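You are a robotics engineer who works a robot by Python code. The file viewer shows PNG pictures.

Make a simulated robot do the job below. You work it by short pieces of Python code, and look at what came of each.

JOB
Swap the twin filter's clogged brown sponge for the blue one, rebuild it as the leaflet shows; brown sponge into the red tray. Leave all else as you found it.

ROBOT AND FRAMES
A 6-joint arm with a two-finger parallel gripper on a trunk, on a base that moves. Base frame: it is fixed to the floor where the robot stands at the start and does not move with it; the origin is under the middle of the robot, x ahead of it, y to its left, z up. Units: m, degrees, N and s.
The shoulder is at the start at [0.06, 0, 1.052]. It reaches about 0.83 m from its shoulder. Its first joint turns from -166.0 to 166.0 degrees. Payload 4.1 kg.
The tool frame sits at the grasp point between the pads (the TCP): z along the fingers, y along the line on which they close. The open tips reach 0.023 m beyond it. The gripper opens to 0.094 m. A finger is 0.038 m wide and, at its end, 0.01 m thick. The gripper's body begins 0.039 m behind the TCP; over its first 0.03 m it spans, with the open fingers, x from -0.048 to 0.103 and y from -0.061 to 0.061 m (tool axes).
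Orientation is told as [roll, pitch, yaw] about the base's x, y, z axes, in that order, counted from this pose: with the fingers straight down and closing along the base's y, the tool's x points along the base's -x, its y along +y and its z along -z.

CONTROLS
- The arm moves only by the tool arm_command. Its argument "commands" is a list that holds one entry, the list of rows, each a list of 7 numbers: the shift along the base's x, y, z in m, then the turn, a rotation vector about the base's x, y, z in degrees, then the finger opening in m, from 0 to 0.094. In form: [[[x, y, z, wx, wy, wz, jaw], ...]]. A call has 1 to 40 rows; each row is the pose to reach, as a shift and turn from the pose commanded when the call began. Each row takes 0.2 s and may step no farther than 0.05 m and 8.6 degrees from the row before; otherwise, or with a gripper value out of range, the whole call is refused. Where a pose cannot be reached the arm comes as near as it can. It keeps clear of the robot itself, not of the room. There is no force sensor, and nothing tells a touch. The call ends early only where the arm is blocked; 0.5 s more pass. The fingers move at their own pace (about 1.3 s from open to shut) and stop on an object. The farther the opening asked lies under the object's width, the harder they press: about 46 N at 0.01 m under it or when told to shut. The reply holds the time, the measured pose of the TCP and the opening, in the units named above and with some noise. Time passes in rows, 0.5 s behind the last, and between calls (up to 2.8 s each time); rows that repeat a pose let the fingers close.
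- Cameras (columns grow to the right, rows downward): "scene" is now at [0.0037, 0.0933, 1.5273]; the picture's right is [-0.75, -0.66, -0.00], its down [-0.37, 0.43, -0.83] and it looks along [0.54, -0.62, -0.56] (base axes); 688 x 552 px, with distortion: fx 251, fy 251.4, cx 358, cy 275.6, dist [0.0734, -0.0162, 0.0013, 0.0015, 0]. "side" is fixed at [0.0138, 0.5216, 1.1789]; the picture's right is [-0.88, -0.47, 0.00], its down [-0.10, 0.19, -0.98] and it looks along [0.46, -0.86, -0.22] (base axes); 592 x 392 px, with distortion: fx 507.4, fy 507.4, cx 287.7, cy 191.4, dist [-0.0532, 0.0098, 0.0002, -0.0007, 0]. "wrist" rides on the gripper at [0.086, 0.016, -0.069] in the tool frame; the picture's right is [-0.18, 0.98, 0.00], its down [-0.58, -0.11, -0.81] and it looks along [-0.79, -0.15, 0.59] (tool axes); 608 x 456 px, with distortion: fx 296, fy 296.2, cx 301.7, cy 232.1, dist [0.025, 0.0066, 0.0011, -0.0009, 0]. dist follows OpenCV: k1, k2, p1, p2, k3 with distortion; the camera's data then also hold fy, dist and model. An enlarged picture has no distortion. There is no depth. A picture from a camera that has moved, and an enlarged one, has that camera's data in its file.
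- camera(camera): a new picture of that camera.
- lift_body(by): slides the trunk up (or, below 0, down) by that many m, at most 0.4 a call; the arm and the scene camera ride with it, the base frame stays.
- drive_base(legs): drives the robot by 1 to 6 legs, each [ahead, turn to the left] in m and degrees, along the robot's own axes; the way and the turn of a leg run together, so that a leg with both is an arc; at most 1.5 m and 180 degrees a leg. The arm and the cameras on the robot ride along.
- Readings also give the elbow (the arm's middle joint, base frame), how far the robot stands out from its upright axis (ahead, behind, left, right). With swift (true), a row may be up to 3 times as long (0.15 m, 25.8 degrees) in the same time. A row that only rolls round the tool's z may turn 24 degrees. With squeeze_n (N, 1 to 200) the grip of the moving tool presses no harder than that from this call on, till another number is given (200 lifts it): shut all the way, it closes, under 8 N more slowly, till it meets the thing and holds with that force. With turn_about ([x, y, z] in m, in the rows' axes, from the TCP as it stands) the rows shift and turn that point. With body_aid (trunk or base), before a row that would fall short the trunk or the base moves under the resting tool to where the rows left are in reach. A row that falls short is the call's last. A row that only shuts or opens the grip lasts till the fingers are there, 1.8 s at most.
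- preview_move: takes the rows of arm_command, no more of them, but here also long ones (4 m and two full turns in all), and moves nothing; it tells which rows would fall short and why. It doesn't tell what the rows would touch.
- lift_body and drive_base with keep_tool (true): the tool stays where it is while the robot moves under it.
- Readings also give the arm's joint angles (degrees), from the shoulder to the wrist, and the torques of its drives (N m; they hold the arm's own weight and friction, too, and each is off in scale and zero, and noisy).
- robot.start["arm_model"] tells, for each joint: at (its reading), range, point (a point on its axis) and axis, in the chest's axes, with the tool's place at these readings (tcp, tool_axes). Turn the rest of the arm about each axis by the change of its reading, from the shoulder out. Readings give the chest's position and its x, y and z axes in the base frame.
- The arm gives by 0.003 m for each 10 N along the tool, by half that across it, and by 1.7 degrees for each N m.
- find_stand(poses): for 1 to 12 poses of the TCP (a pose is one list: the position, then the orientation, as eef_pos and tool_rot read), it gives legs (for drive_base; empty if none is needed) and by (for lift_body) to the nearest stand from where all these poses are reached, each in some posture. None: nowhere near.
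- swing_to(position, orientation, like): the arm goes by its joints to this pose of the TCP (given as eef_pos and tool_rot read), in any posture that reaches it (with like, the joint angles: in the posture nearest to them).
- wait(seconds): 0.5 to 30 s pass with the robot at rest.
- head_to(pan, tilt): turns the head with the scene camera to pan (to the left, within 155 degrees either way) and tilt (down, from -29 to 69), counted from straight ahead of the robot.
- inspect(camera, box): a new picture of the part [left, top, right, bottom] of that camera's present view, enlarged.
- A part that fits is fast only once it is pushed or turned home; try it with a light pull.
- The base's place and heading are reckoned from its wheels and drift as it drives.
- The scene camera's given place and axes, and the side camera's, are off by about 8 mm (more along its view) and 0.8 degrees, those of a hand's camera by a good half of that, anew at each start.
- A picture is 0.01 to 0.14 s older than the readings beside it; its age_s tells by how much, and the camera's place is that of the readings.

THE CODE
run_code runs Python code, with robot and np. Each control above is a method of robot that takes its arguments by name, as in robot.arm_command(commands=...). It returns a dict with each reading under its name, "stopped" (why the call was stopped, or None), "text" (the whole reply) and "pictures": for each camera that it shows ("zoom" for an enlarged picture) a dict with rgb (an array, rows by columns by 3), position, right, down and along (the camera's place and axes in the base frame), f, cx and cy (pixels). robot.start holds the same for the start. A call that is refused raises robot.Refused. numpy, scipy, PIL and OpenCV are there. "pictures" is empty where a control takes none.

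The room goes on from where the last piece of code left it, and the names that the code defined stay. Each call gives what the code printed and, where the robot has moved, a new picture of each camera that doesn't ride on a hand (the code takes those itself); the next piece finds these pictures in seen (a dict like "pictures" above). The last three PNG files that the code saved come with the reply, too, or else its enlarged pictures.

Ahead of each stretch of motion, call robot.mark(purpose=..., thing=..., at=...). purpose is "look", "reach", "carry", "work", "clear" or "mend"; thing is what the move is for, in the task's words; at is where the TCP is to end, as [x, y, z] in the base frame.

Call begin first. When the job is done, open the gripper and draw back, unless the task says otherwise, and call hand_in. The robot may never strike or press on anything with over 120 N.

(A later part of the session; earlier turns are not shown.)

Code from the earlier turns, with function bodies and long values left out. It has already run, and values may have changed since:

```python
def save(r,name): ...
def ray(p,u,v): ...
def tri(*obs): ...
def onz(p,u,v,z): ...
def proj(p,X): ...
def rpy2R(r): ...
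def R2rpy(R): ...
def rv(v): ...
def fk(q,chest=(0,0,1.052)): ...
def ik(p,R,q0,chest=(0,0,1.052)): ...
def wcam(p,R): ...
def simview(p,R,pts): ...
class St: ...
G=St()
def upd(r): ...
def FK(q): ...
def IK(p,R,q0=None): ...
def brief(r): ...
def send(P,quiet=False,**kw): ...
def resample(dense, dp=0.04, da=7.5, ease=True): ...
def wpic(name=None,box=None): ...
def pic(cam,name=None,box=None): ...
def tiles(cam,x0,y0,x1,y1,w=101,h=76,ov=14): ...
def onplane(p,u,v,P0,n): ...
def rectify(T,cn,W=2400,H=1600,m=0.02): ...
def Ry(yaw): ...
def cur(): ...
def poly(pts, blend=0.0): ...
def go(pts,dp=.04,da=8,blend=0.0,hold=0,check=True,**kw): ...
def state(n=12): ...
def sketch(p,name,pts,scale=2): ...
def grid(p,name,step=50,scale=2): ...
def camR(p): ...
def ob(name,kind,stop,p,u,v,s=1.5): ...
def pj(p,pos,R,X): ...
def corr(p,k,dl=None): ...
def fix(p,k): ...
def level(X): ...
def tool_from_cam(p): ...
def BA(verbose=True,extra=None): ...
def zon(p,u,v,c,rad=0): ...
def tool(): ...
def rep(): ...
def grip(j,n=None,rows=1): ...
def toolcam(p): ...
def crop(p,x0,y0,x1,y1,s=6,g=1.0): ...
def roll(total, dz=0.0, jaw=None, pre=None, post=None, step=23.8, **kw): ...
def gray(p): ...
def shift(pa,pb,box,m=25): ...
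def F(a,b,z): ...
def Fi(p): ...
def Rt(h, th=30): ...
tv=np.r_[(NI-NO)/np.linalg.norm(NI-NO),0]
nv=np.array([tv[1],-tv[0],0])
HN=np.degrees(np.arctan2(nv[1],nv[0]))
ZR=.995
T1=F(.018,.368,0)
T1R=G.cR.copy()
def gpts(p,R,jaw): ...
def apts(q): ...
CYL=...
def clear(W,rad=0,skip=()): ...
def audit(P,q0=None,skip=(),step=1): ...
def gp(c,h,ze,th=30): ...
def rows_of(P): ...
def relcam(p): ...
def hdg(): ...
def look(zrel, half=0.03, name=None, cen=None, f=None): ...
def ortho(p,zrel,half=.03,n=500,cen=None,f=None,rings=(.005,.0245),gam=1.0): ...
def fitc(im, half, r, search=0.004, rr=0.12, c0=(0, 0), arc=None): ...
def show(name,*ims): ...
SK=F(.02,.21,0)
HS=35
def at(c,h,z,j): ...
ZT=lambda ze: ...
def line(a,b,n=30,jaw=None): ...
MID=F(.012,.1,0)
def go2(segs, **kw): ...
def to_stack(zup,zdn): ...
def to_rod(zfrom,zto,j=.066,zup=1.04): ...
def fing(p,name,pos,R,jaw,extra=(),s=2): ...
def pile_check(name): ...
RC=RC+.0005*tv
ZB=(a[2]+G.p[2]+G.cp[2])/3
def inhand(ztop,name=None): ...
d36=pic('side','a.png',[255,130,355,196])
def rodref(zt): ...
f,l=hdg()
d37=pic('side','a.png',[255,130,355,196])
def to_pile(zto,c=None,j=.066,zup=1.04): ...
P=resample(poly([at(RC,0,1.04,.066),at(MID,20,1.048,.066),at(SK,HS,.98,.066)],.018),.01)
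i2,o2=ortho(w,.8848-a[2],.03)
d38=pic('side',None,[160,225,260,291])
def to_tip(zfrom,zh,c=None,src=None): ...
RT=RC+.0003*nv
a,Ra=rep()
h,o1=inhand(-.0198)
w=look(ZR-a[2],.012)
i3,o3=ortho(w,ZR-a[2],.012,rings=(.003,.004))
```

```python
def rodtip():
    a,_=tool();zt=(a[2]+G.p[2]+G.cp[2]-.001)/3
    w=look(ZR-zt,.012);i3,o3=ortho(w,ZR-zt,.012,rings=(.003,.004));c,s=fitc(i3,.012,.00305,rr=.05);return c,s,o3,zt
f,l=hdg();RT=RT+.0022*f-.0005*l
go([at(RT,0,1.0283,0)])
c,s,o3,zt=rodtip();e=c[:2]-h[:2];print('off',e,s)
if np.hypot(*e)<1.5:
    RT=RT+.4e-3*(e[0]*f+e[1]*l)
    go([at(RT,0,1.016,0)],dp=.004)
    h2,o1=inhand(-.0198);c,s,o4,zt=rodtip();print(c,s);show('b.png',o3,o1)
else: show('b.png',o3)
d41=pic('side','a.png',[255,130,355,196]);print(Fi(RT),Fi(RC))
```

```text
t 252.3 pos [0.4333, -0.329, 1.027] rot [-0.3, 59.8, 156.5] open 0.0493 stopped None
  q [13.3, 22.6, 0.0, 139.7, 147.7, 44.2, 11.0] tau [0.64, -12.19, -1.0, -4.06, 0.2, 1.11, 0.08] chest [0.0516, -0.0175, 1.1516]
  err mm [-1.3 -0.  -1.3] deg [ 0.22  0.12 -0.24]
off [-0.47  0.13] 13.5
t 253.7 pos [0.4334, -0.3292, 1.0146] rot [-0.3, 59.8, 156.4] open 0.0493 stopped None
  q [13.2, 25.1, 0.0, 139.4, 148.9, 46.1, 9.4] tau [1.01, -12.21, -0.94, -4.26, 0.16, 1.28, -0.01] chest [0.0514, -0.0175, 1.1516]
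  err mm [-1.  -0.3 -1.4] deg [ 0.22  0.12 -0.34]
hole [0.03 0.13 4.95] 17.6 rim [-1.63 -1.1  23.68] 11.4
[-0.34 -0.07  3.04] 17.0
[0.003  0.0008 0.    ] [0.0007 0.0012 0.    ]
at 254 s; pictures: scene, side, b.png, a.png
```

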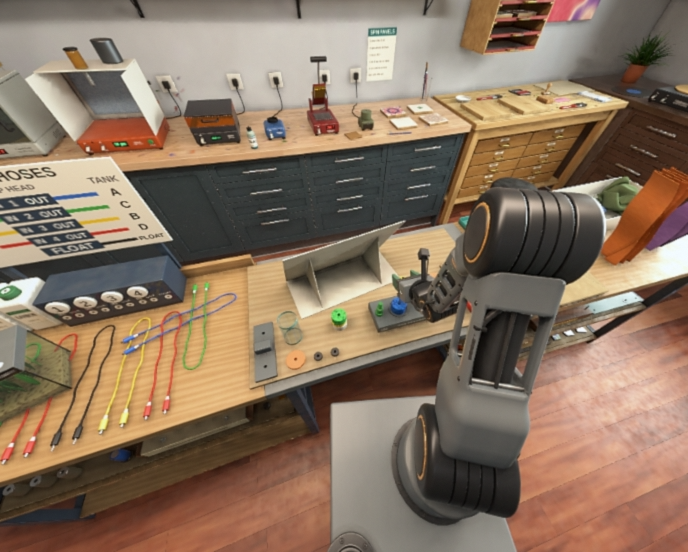

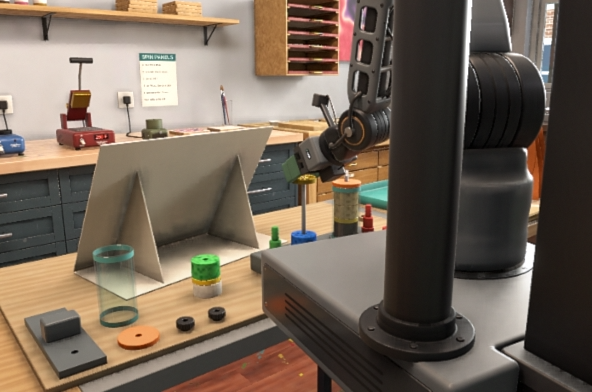

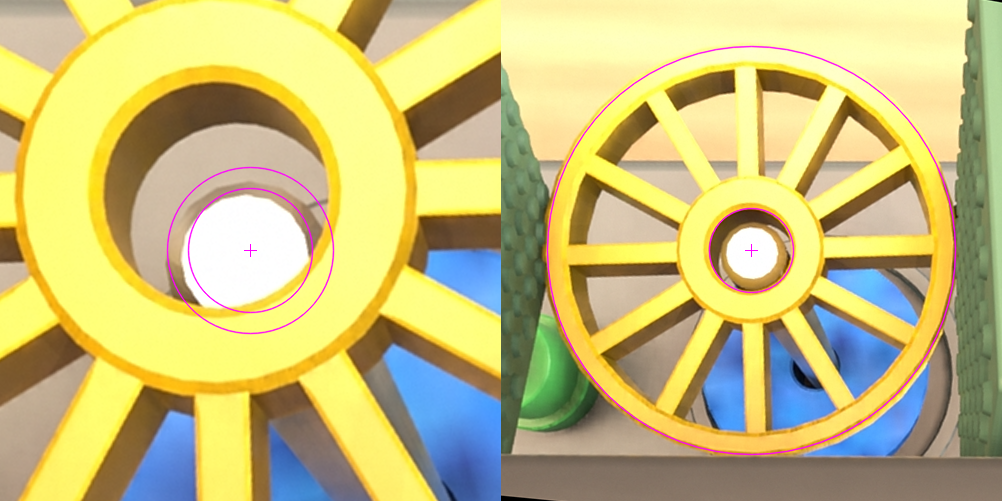

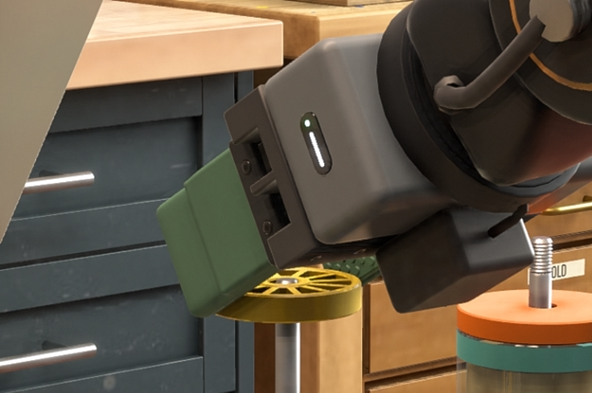

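```python
def axis(z): return F(np.interp(z,[.91,.96,1.016],[.0007,.0019,.0026]),np.interp(z,[.91,1.016],[.0012,.0008]),0)
def slide(zend):
    zs=[z for z in (.99,.96,.93) if z>zend+.015]
    return go2([([at(axis(z),0,z,0) for z in zs]+[at(axis(zend+.01),0,zend+.01,0)],.016,0),([at(axis(zend),0,zend,0)],.004,0)])
slide(.9122);rep();d42=pic('side','c.png',[255,185,355,251])
robot.mark(purpose='clear',thing='lower yellow grid',at=list(at(RC,0,1.04,0)[0]))
grip(.066)
robot.mark(purpose='reach',thing='green sponge',at=list(at(SK,HS,.88,0)[0]))
to_pile(.880);a,Ra=rep()
w=look(.8742-a[2],.03);i2,o2=ortho(w,.8742-a[2],.03);c,s=fitc(i2,.03,.005);print('green',c,s,fitc(i2,.03,.0247,rr=.03,arc=(170,370)))
assert np.hypot(*c[:2])<2.5
grip(0,12);assert .047<G.o<.051
robot.mark(purpose='carry',thing='green sponge',at=list(at(RC,0,.928,0)[0]))
RT=F(.002,.0009,0)
to_tip(.880,1.036,RT);a,Ra=rep()
h,o1=inhand(-.006)
c,s,o3,zt=rodtip();print('rod',c,s,'ref',rodref(zt)[:2])
show('b.png',o2,o1,o3);d43=pic('side','a.png',[255,150,355,251])
```

```text
t 256.0 pos [0.4326, -0.3283, 0.9122] rot [-0.3, 59.8, 156.5] open 0.0493 stopped None
  q [13.4, 47.0, 0.0, 133.0, 154.3, 59.9, 0.2] tau [1.22, -14.51, -1.01, -1.99, 0.04, 1.21, -0.03] chest [0.0514, -0.0174, 1.1516]
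  err mm [ 0.1 -0.7  0. ] deg [ 0.22  0.12 -0.24]
  tool [ 0.4322 -0.3298  0.9118] [ -0.27  59.84 156.49] off mm [-0.3 -2.2 -0.4]
t 256.9 pos [0.432, -0.329, 0.9139] rot [-0.3, 59.8, 156.5] open 0.0659 stopped None
  q [13.4, 46.8, 0.0, 133.1, 154.3, 59.8, 0.2] tau [0.42, -14.63, -1.0, -2.08, 0.1, 1.21, 0.01] chest [0.0514, -0.0174, 1.1516]
  err mm [-0.5 -1.4  1.7] deg [ 0.22  0.12 -0.24]
t 260.5 pos [0.5304, -0.1488, 0.8793] rot [-0.4, 60.1, -168.6] open 0.0659 stopped None
  q [-10.6, 54.2, 0.0, 126.3, 143.4, 60.5, -0.1] tau [0.7, -16.2, -0.86, -1.61, 0.06, 1.24, 0.03] chest [0.0516, -0.0175, 1.1516]
  err mm [-1.1 -2.3 -0.7] deg [ 0.22 -0.06 -0.25]
  tool [ 0.5293 -0.1484  0.8788] [  -0.4    60.07 -168.46] off mm [-2.2 -1.9 -1.2]
green [1.53 0.36 4.91] 17.7 (array([ 1.45,  0.36, 24.74]), 16.2)
t 262.5 pos [0.5306, -0.1487, 0.8791] rot [-0.3, 60.1, -168.4] open 0.0489 stopped None
  q [-10.7, 54.3, 0.0, 126.2, 143.5, 60.5, -0.1] tau [0.66, -15.67, -0.87, -1.84, 0.07, 1.15, 0.05] chest [0.0515, -0.0174, 1.1516]
  err mm [-0.9 -2.2 -0.9] deg [ 0.17 -0.07 -0.14]
t 266.1 pos [0.4341, -0.3295, 1.0358] rot [0.1, 59.8, 157.1] open 0.0489 stopped None
  q [13.3, 20.8, 0.0, 139.8, 146.7, 42.9, 12.1] tau [0.79, -12.44, -0.69, -4.23, 0.29, 1.27, 0.0] chest [0.0515, -0.0174, 1.1516]
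  err mm [ 0.5 -1.2 -0.2] deg [0.03 0.2  0.02]
  tool [ 0.432  -0.3295  1.0365] [  0.2   59.81 157.2 ] off mm [-1.5 -1.1  0.5]
hole [1.71 0.27 4.96] 17.9 rim [ 1.78  0.22 24.91] 15.1
rod [4.29 2.28 3.11] 5.5 ref (array([-1.11, -1.05,  3.04]), 14.9)
at 266 s; pictures: scene, side, c.png, b.png, a.png
```

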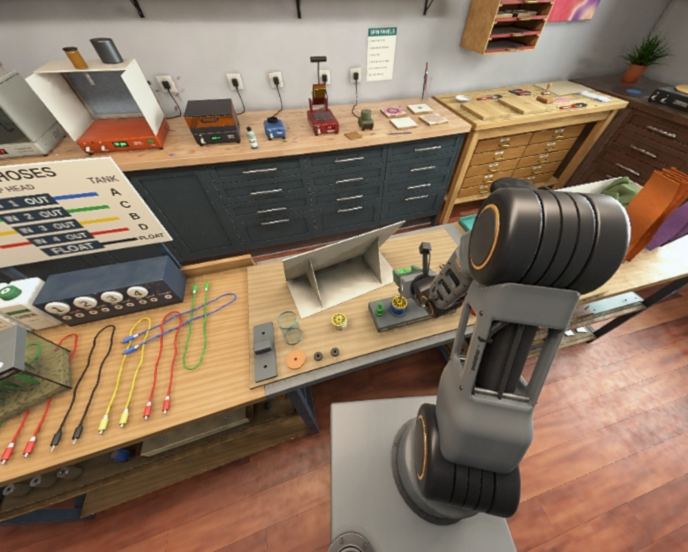

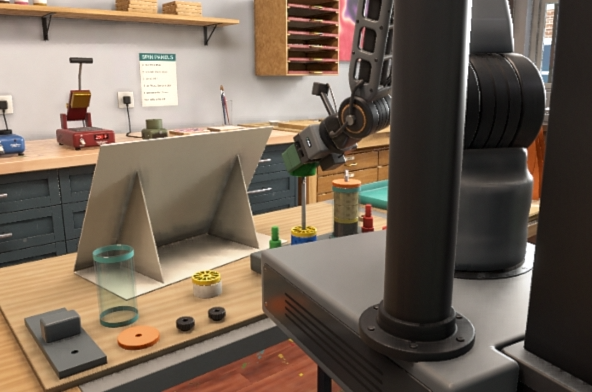

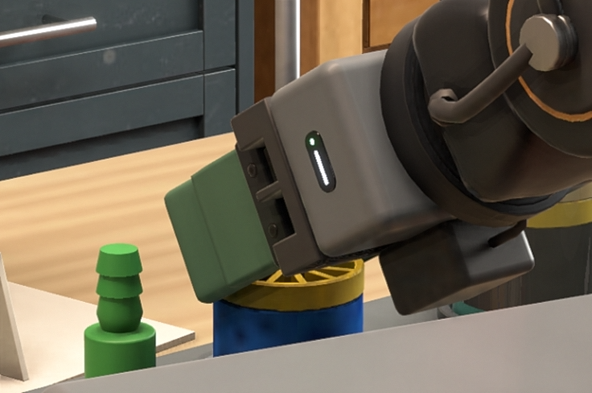

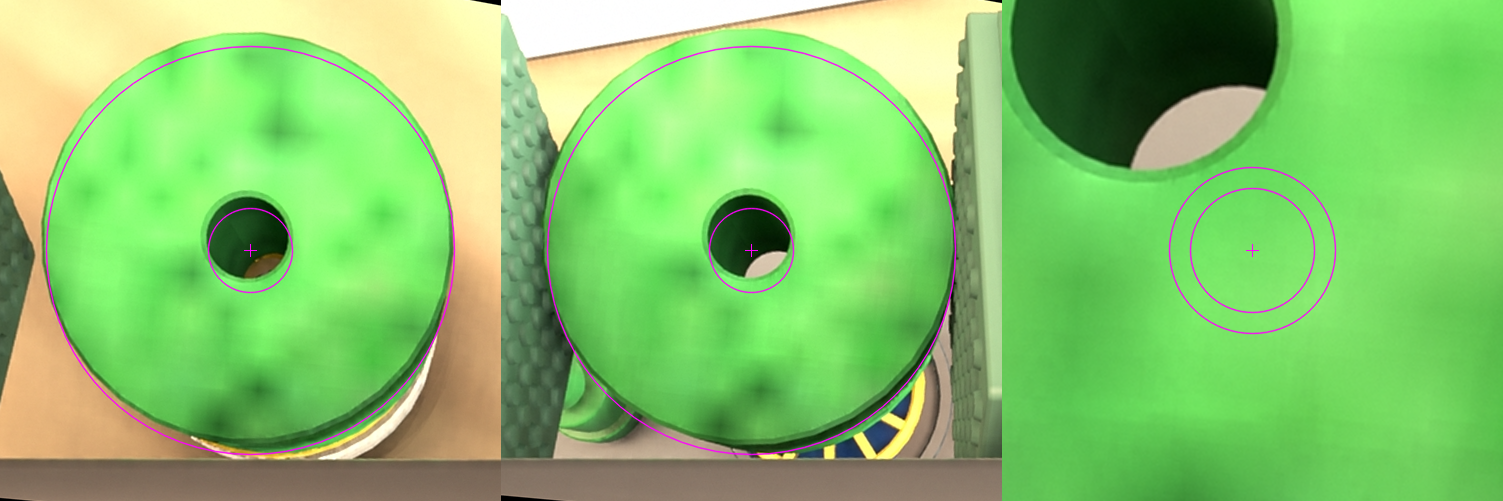

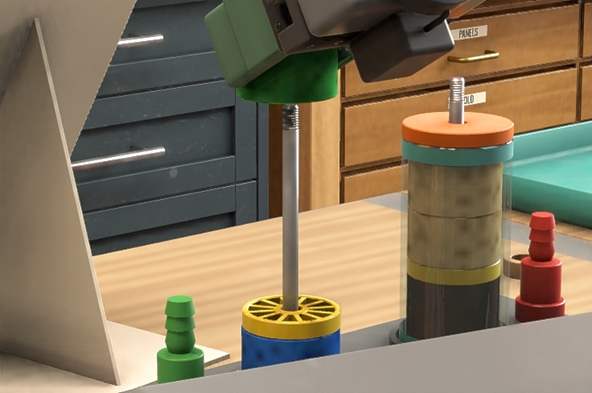

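```python
f,l=hdg();RT=RT-.0024*f
go([at(RT,0,1.035,0)])
c,s,o3,zt=rodtip();cr=rodref(zt)[0];e=cr[:2]+[.2,1.1]-h[:2];print('rod',c,s,'ref',cr,'off',e)
d44=pic('side','a.png',[255,130,355,196])
if np.hypot(*e)<1.4:
    RT=RT+.4e-3*(e[0]*f+e[1]*l)
    go([at(RT,0,1.022,0)],dp=.004)
    h2,o1=inhand(-.006);show('b.png',o3,o1);d45=pic('side','c.png',[255,130,355,196])
else: show('b.png',o3)
```

```text
t 266.6 pos [0.4319, -0.3294, 1.036] rot [0.1, 59.8, 157.1] open 0.0489 stopped None
  q [13.5, 20.9, 0.0, 140.1, 146.6, 43.2, 11.9] tau [0.93, -11.71, -0.66, -3.9, 0.34, 1.25, 0.0] chest [0.0514, -0.0175, 1.1516]
  err mm [ 0.5 -2.   1. ] deg [0.03 0.2  0.02]
rod [4.18 1.95 3.23] 5.7 ref [ 0.75 -0.64  3.04] off [-0.76  0.19]
t 267.9 pos [0.4307, -0.3293, 1.0219] rot [0.1, 59.8, 157.1] open 0.0489 stopped None
  q [13.7, 23.5, 0.0, 140.1, 147.8, 45.4, 10.0] tau [0.98, -12.37, -1.33, -4.21, 0.26, 1.23, 0.01] chest [0.0515, -0.0175, 1.1516]
  err mm [-0.4 -2.1 -0.1] deg [0.03 0.2  0.02]
hole [1.69 0.24 4.99] 18.9 rim [ 1.78  0.18 24.88] 15.1
at 268 s; pictures: scene, side, a.png, b.png, c.png
```

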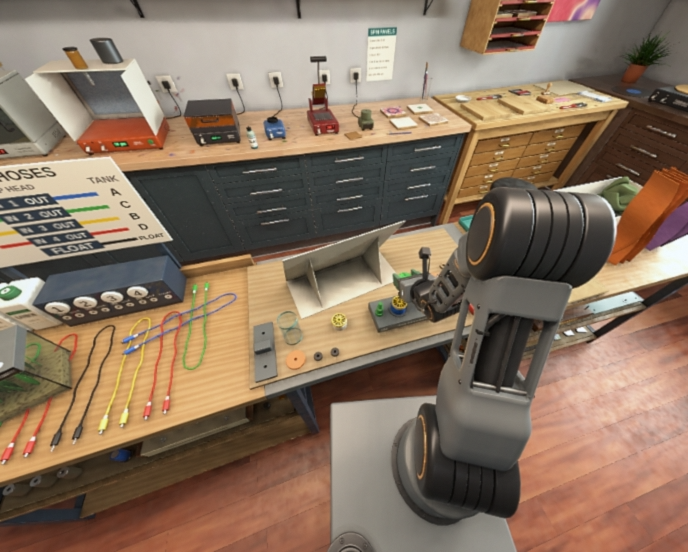

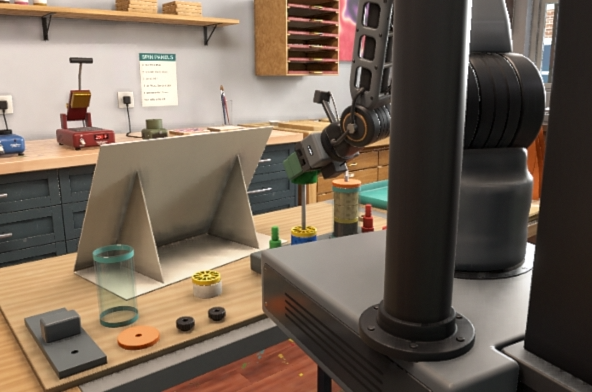

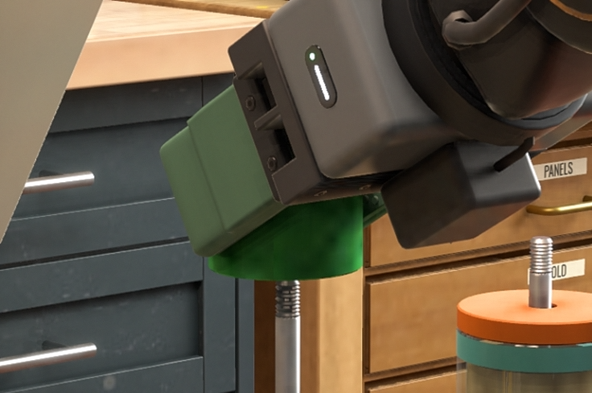

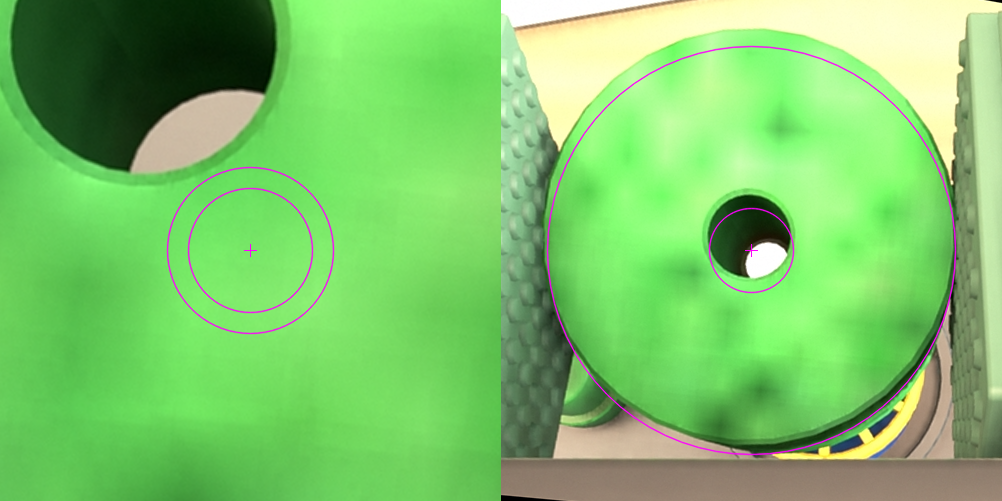

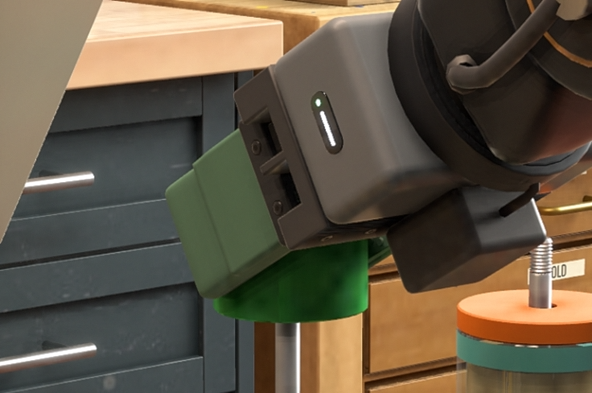

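```python
def slide(zend,da=0,db=0):
    o=da*nv+db*tv;zs=[z for z in (.99,.96,.93) if z>zend+.015 and z<G.cp[2]-.015]
    return go2([([at(axis(z)+o,0,z,0) for z in zs]+[at(axis(zend+.01)+o,0,zend+.01,0)],.016,0),([at(axis(zend)+o,0,zend,0)],.004,0)])
slide(.927,-.002);rep();d46=pic('side','c.png',[255,175,355,241])
robot.mark(purpose='clear',thing='green sponge',at=list(at(RC,0,1.04,0)[0]))
grip(.066)
fs=np.array([np.cos(np.radians(HN+HS)),np.sin(np.radians(HN+HS)),0]);SK2=SK+.001*fs
robot.mark(purpose='reach',thing='upper yellow grid',at=list(at(SK2,HS,.864,0)[0]))
to_pile(.8642,SK2);a,Ra=rep()
w=look(.8437-a[2],.03);i2,o2=ortho(w,.8437-a[2],.03);c,s=fitc(i2,.03,.005);print('grid',c,s)
d47=pic('side',None,[160,240,260,306]);fing(d47,'a.png',G.cp,G.cR,G.o,[(SK,.8346)]);show('b.png',o2)
```

```text
t 270.3 pos [0.4309, -0.3283, 0.9272] rot [0.1, 59.8, 157.1] open 0.0489 stopped None
  q [13.7, 43.9, 0.0, 134.5, 153.5, 58.4, 0.7] tau [0.46, -14.59, -0.99, -2.08, 0.2, 1.08, -0.04] chest [0.0514, -0.0174, 1.1516]
  err mm [-0.1 -1.3  0.2] deg [0.03 0.2  0.02]
  tool [ 0.43   -0.3289  0.9268] [  0.23  59.75 157.21] off mm [-1.  -1.9 -0.2]
t 271.1 pos [0.4306, -0.3278, 0.9271] rot [0.1, 59.8, 157.1] open 0.066 stopped None
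  q [13.5, 43.9, 0.0, 134.6, 153.8, 58.4, 0.7] tau [0.61, -14.45, -1.04, -2.39, 0.05, 1.23, 0.03] chest [0.0514, -0.0174, 1.1516]
  err mm [-0.4 -0.8  0.1] deg [0.03 0.2  0.02]
t 274.6 pos [0.5329, -0.1473, 0.8644] rot [-0.1, 60.0, -168.3] open 0.066 stopped None
  q [-11.0, 57.3, 0.0, 124.2, 144.3, 61.2, -0.9] tau [1.21, -15.64, -0.99, -2.17, 0.03, 1.3, -0.03] chest [0.0515, -0.0174, 1.1516]
  err mm [ 0.4 -1.   0.2] deg [ 0.05  0.01 -0.21]
  tool [ 0.5324 -0.1479  0.8637] [  -0.18   59.88 -168.25] off mm [-0.1 -1.7 -0.5]
grid [-1.11  1.1   4.95] 17.7
at 275 s; pictures: scene, side, c.png, a.png, b.png
```

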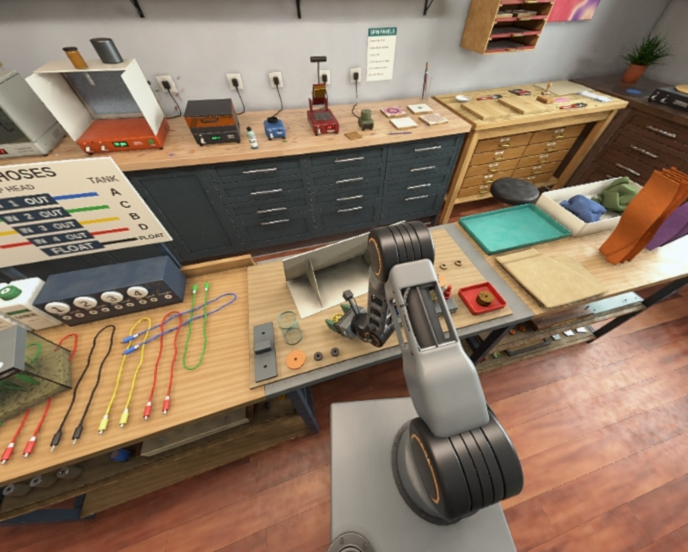

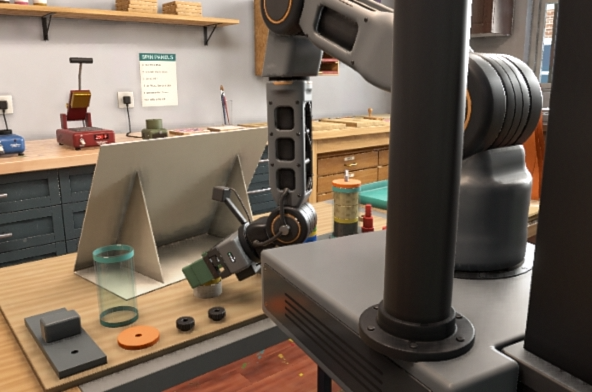

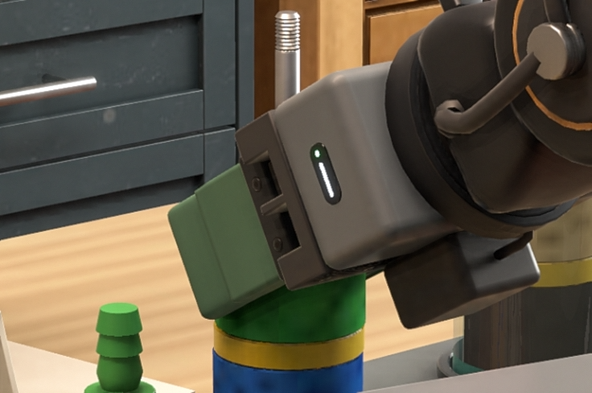

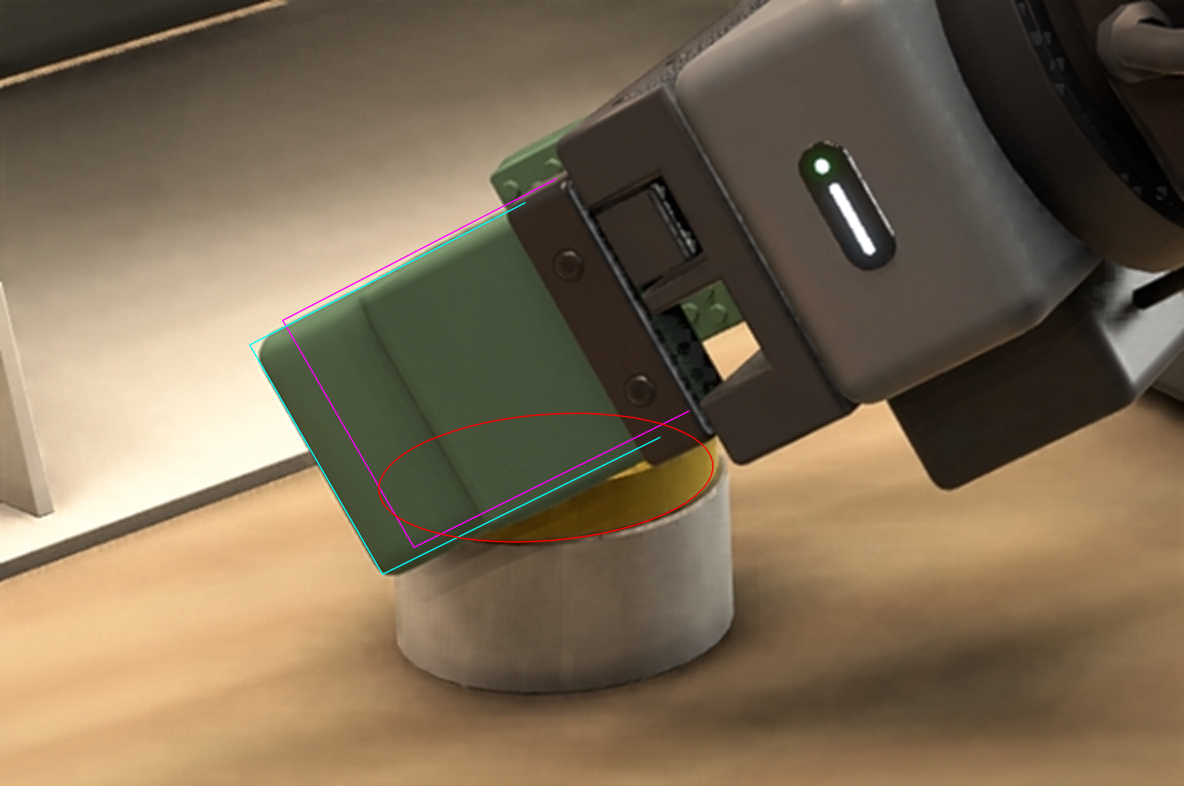

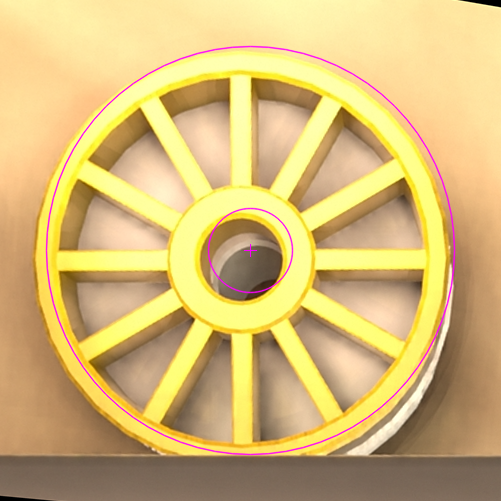

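```python
grip(0,10);assert .047<G.o<.051
robot.mark(purpose='carry',thing='upper yellow grid',at=list(at(RC,0,.951,0)[0]))
RT=F(.0028,.0009,0)
to_tip(.8642,1.0295,RT,SK2)
h,o1=inhand(-.0198);f,l=hdg();ims=[o1]
for it in range(3):
    c,s,o3,zt=rodtip();cr=rodref(zt)[0];e=c[:2]-h[:2];e2=cr[:2]+[.2,1.2]-h[:2];print('rod',c,s,'off',e,'by ref',e2);ims.append(o3)
    assert np.hypot(*(e-e2))<1.5
    if np.hypot(*e)<1.3: break
    RT=RT+.85e-3*(e[0]*f+e[1]*l);go([at(RT,0,G.cp[2]-.0006,0)])
else: raise RuntimeError('not centred')
RT=RT+.4e-3*(e[0]*f+e[1]*l)
go([at(RT,0,1.016,0)],dp=.004)
h2,o4=inhand(-.0198);show('b.png',o1,ims[-1],o4);d48=pic('side','a.png',[255,150,355,241]);print(Fi(RT))
```

```text
t 276.7 pos [0.5325, -0.1474, 0.8642] rot [0.2, 60.1, -168.0] open 0.0488 stopped None
  q [-11.1, 57.2, 0.0, 124.2, 144.4, 61.2, -1.1] tau [0.82, -13.82, -0.89, -1.32, 0.23, 0.62, -0.01] chest [0.0513, -0.0173, 1.1517]
  err mm [ 0.  -1.1  0. ] deg [-0.08 -0.12 -0.17]
t 280.4 pos [0.4336, -0.3299, 1.0301] rot [0.2, 59.7, 157.0] open 0.0488 stopped None
  q [13.4, 22.0, 0.0, 139.6, 147.1, 43.7, 11.4] tau [0.3, -11.95, -1.08, -4.47, 0.34, 1.22, 0.02] chest [0.0515, -0.0175, 1.1516]
  err mm [-0.7 -1.3  0.6] deg [ 0.02  0.32 -0.17]
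hole [-1.6   0.09  4.91] 16.6 rim [-3.22 -1.16 23.67] 11.4
rod [-0.83  0.46  3.02] 17.5 off [0.77 0.37] by ref [0.59 0.49]
t 281.7 pos [0.4341, -0.3304, 1.0161] rot [0.2, 59.7, 157.0] open 0.0488 stopped None
  q [13.4, 25.1, 0.0, 139.2, 148.5, 45.9, 9.4] tau [0.68, -12.55, -1.09, -3.86, 0.25, 1.21, -0.01] chest [0.0515, -0.0174, 1.1516]
  err mm [-0.5 -1.8  0.1] deg [ 0.02  0.32 -0.17]
hole [-1.57  0.13  4.91] 19.3 rim [-3.29 -1.08 23.67] 11.3
[0.0031 0.001  0.    ]
at 282 s; pictures: scene, side, b.png, a.png
```

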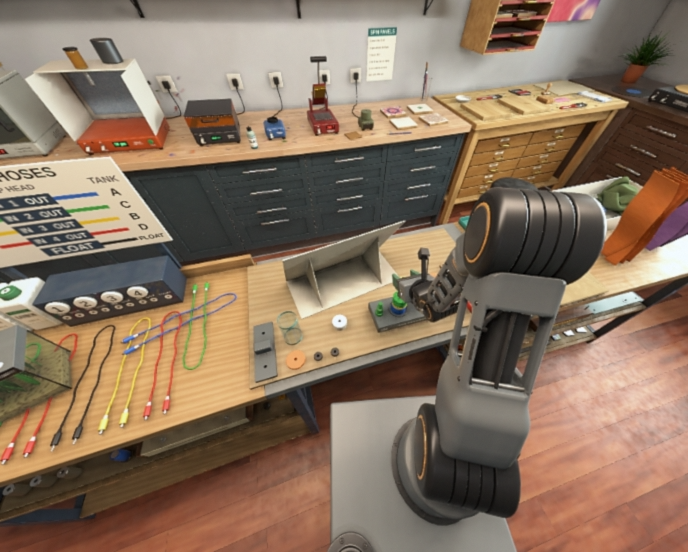

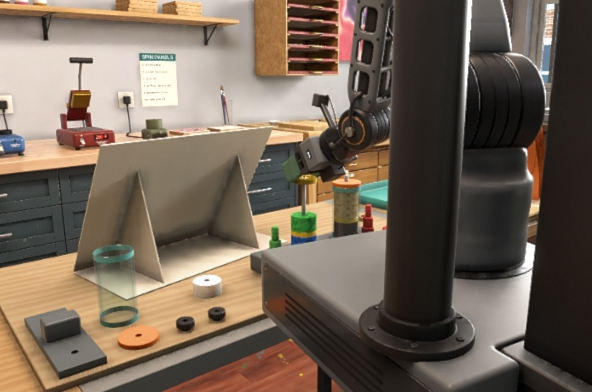

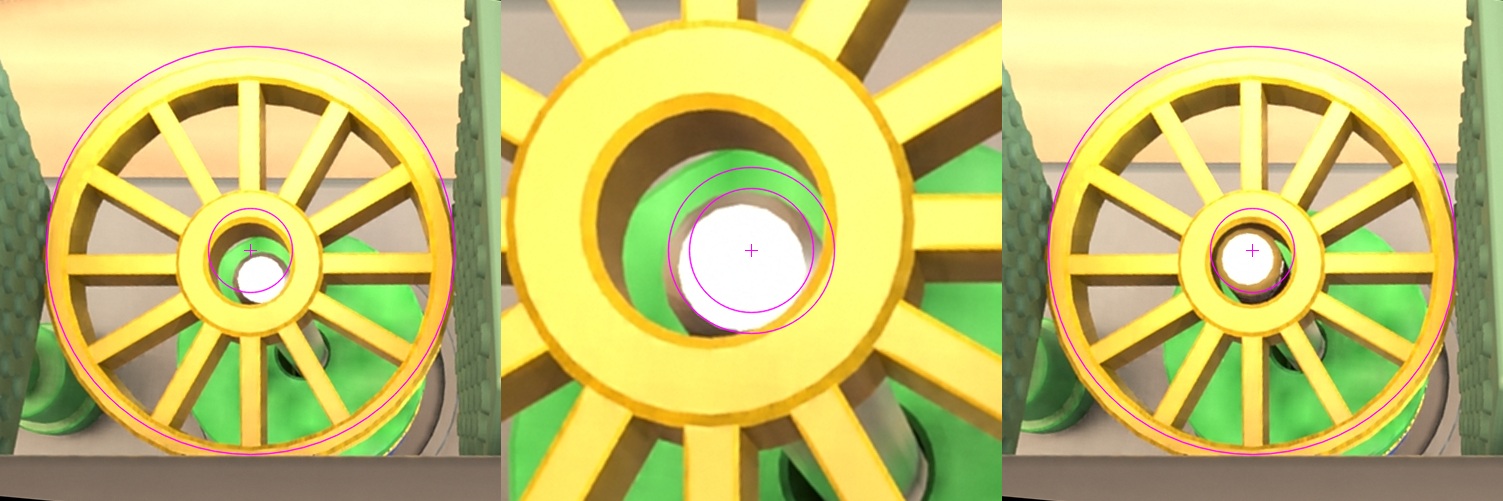

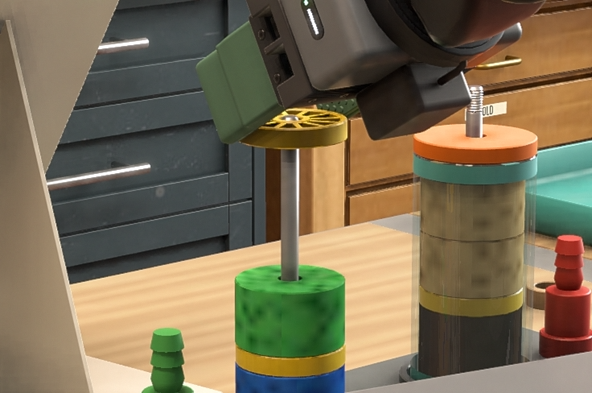

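```python
slide(.9513,.0012);rep();d49=pic('side','c.png',[255,175,355,241])
robot.mark(purpose='clear',thing='upper yellow grid',at=list(at(RC,0,1.04,0)[0]))
grip(.066)
SK3=SK-.0012*fs
robot.mark(purpose='reach',thing='white pad',at=list(at(SK3,HS,.845,0)[0]))
to_pile(.845,SK3);a,Ra=rep()
w=look(.835-a[2],.03);i2,o2=ortho(w,.835-a[2],.03,gam=2);c,s=fitc(i2,.03,.005);print('white',c,s)
assert np.hypot(*c[:2])<3
grip(0,12);assert .047<G.o<.051
robot.mark(purpose='carry',thing='white pad',at=list(at(RC,0,.965,0)[0]))
RT=F(.002-c[0]*1e-3,.001,0)
to_tip(.845,1.0345,RT,SK3)
h,o1=inhand(-.0098)
c,s,o3,zt=rodtip();cr=rodref(zt)[0];e=cr[:2]+[.2,1.2]-h[:2];print('rod',c,s,'ref',cr,'off',e)
show('b.png',o2,o1,o3);d50=pic('side','a.png',[255,130,355,196])
```

```text
t 283.7 pos [0.4341, -0.3287, 0.9512] rot [0.2, 59.7, 157.1] open 0.0488 stopped None
  q [13.2, 38.6, 0.0, 135.9, 152.9, 54.9, 2.8] tau [0.34, -13.81, -0.93, -2.23, 0.28, 1.23, 0.01] chest [0.0514, -0.0174, 1.1516]
  err mm [-0.3 -0.2 -0.1] deg [ 0.02  0.32 -0.07]
  tool [ 0.4326 -0.3288  0.9519] [  0.02  59.67 157.03] off mm [-1.9 -0.3  0.6]
t 284.5 pos [0.4341, -0.3287, 0.9511] rot [0.2, 59.7, 157.1] open 0.0657 stopped None
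  q [13.2, 38.7, 0.0, 135.9, 152.9, 54.9, 2.8] tau [0.93, -13.95, -0.82, -2.7, 0.18, 1.18, 0.03] chest [0.0514, -0.0174, 1.1516]
  err mm [-0.3 -0.2 -0.2] deg [ 0.02  0.32 -0.07]
t 288.1 pos [0.5311, -0.1471, 0.8439] rot [0.1, 60.0, -167.9] open 0.0657 stopped None
  q [-10.9, 61.0, 0.0, 122.4, 144.8, 62.7, -2.3] tau [0.4, -16.22, -1.01, -1.38, 0.1, 1.22, 0.03] chest [0.0515, -0.0174, 1.1516]
  err mm [ 0.8 -0.4 -1.1] deg [-0.05 -0.01  0.02]
  tool [ 0.5298 -0.1476  0.8448] [   0.17   59.9  -168.01] off mm [-0.5 -0.8 -0.2]
white [ 0.38 -0.38  4.97] 23.9
t 290.2 pos [0.5311, -0.1472, 0.8442] rot [0.1, 60.0, -167.9] open 0.049 stopped None
  q [-10.9, 60.9, 0.0, 122.4, 144.8, 62.6, -2.3] tau [0.51, -15.78, -0.96, -1.68, 0.12, 1.16, 0.01] chest [0.0515, -0.0174, 1.1516]
  err mm [ 0.8 -0.5 -0.8] deg [-0.05 -0.01  0.02]
t 294.0 pos [0.4331, -0.327, 1.0337] rot [-0.4, 59.9, 156.4] open 0.049 stopped None
  q [13.3, 20.9, 0.0, 140.3, 147.1, 43.5, 11.9] tau [0.99, -11.48, -0.84, -4.32, 0.27, 1.24, 0.02] chest [0.0515, -0.0175, 1.1516]
  err mm [-0.2  1.1 -0.8] deg [ 0.22  0.01 -0.25]
hole [0.4  0.2  4.94] 20.4 rim [ 1.11  0.27 24.33] 13.7
rod [3.96 3.74 2.97] 8.7 ref [ 0.98 -2.23  3.02] off [ 0.78 -1.23]
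at 294 s; pictures: scene, side, c.png, b.png, a.png
```

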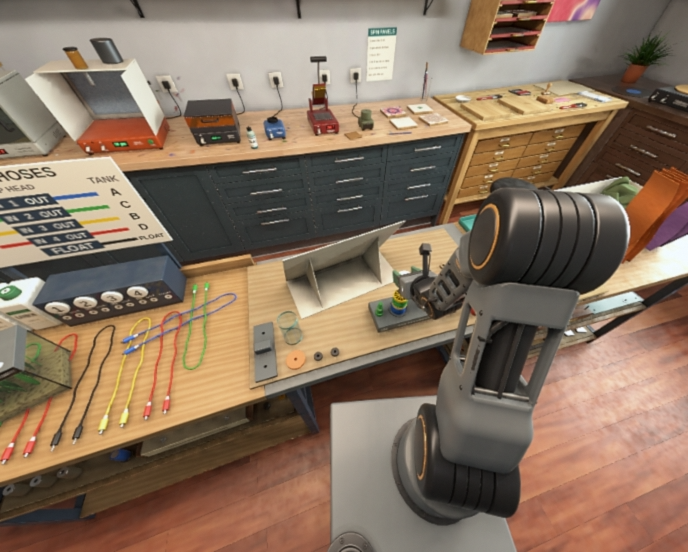

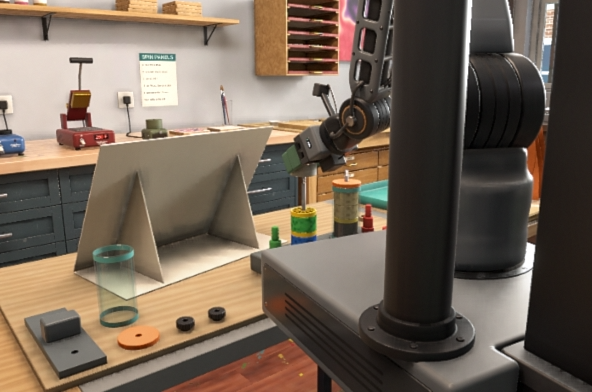

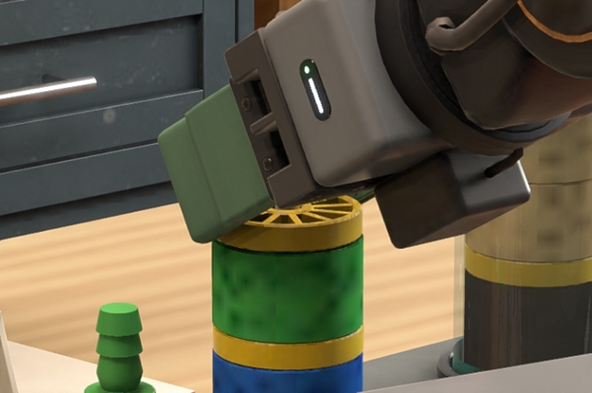

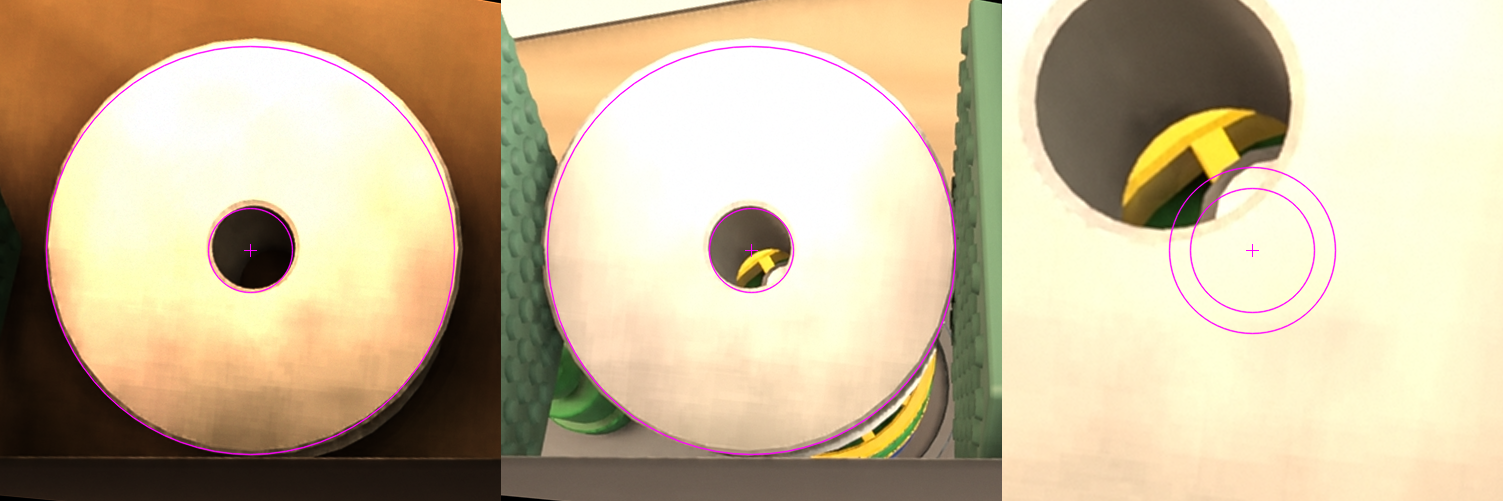

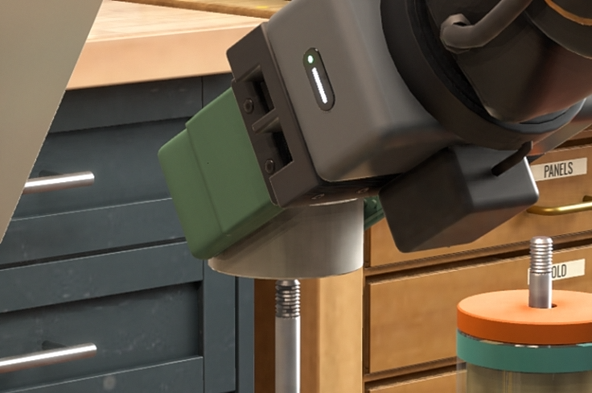

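```python
f,l=hdg();RT=RT+.0006*f-.0011*l
go([at(RT,0,1.032,0),at(RT,0,1.02,0)],dp=.004)
h2,o1=inhand(-.0098);assert np.abs(h2-h).max()<.4
show('b.png',o1)
slide(.9642,0,-.0004);rep();d51=pic('side','a.png',[255,160,355,241])
```

```text
t 295.3 pos [0.4325, -0.3293, 1.0186] rot [-0.4, 60.0, 156.4] open 0.049 stopped None
  q [13.4, 24.2, 0.0, 139.7, 148.4, 45.8, 9.9] tau [0.81, -12.28, -0.84, -3.92, 0.26, 1.25, 0.04] chest [0.0514, -0.0175, 1.1516]
  err mm [-0.9  0.  -1.4] deg [ 0.18 -0.08 -0.25]
hole [0.36 0.2  4.94] 19.6 rim [ 1.03  0.3  24.37] 13.7
t 296.8 pos [0.4327, -0.3288, 0.9647] rot [-0.4, 60.0, 156.4] open 0.049 stopped None
  q [13.5, 35.9, 0.0, 137.1, 152.1, 53.8, 4.0] tau [0.89, -13.77, -1.32, -2.35, 0.19, 1.05, 0.01] chest [0.0514, -0.0174, 1.1517]
  err mm [-0.7 -0.2  0.5] deg [ 0.18 -0.08 -0.25]
  tool [ 0.4313 -0.3284  0.9647] [ -0.44  59.83 156.38] off mm [-2.1  0.2  0.5]
at 297 s; pictures: scene, side, b.png, a.png
```

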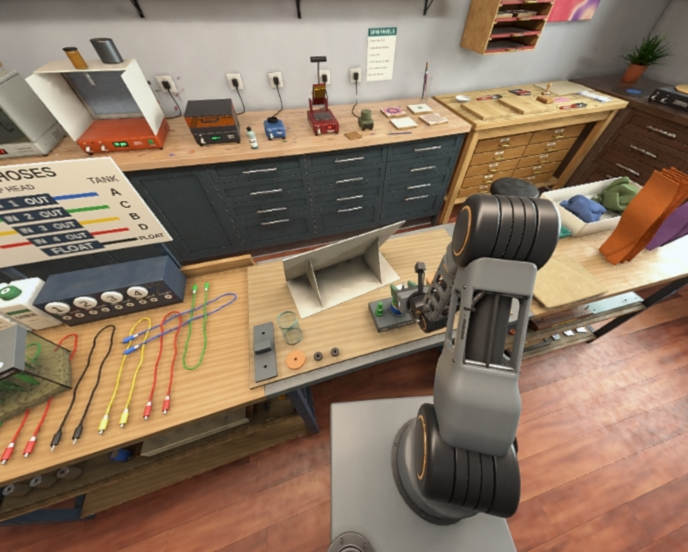

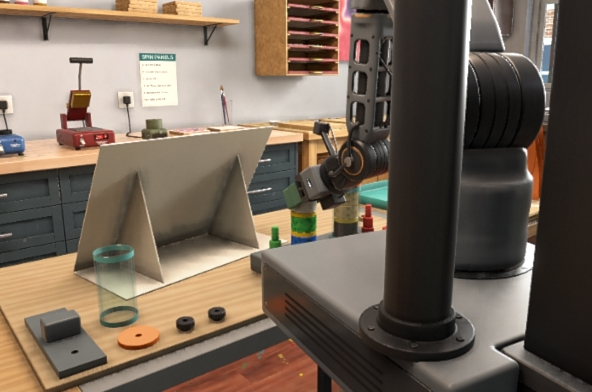

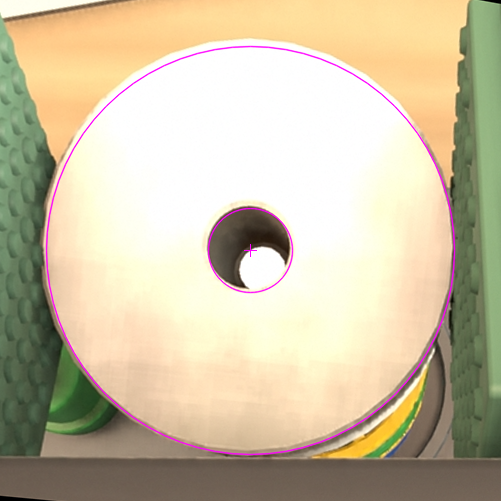

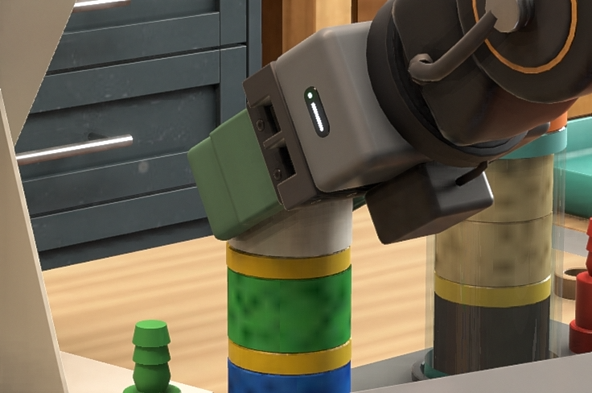

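```python
robot.mark(purpose='clear',thing='white pad',at=list(at(RC,0,1.048,0)[0]))
grip(.068)
CYL['IN']=(0,0,.026,.956)
hi=np.r_[G.cp[:2],1.048];qm,_=IK(hi,Rt(0));qa,_=IK(T1+[0,0,1.0],T1R,[-41,39,0,93,0,48,-61])
dense=poly([(hi,Rt(0),.068)])
for s in np.linspace(0,1,60)[1:]:
    q=qm+(qa-qm)*s;q[1]-=5*np.sin(np.pi*s)
    p,R,_=FK(q);dense.append((p,R,.076))
dense+=line(dense[-1],(T1+[0,0,.962],T1R,.076),20)[1:]
PP=np.array([d[0] for d in dense]);N=len(dense)
dense=[(PP[i-min(5,i,N-1-i):i+min(5,i,N-1-i)+1].mean(0),dense[i][1],dense[i][2]) for i in range(N)]
P=resample(dense,.035,8);print(len(P));Q=audit(P)
t=robot.preview_move(commands=[rows_of(P)])['text'];print(t);assert 'every row' in t
robot.mark(purpose='reach',thing='clear tube',at=list(T1+[0,0,.931]))
send(P);a,Ra=rep()
w52=wpic('b.png',[170,20,440,220]);d52=pic('side','a.png',[255,168,355,250])
i,o=ortho(w52,.926-a[2],.04,cen=np.zeros(3),f=nv,rings=(.0295,));print(fitc(i,.04,.0295,rr=.04));show('c.png',o)
```

```text
t 297.6 pos [0.4326, -0.3287, 0.9646] rot [-0.4, 59.9, 156.5] open 0.0678 stopped None
  q [13.5, 35.9, 0.0, 137.2, 152.2, 53.8, 4.0] tau [0.86, -13.51, -0.81, -2.98, 0.11, 1.25, 0.05] chest [0.0514, -0.0174, 1.1516]
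  err mm [-0.8 -0.1  0.4] deg [ 0.22  0.01 -0.15]
38
[('IN', (0.008, 0)), ('tube', (0.013, 37)), ('rodIN', (0.03, 0)), ('OUT', (0.042, 0)), ('gn', (0.045, 0)), ('leaf', (0.045, 15))]
every row is in reach
t 305.6 pos [0.5954, 0.0023, 0.9613] rot [0.2, 0.1, 66.8] open 0.0761 stopped None
  q [-41.6, 42.7, 0.0, 93.6, -0.1, 43.7, -60.7] tau [0.95, -18.55, -1.08, -5.49, 0.1, 0.05, 0.03] chest [0.0516, -0.0172, 1.1517]
  err mm [-1.9  1.3 -0.7] deg [-0.01  0.22 -0.2 ]
  tool [0.5951 0.0022 0.9615] [ 0.05  0.06 66.74] off mm [-2.1  1.2 -0.5]
(array([ 2.97,  0.98, 29.64]), 11.9)
at 306 s; pictures: scene, side, b.png, a.png, c.png
```

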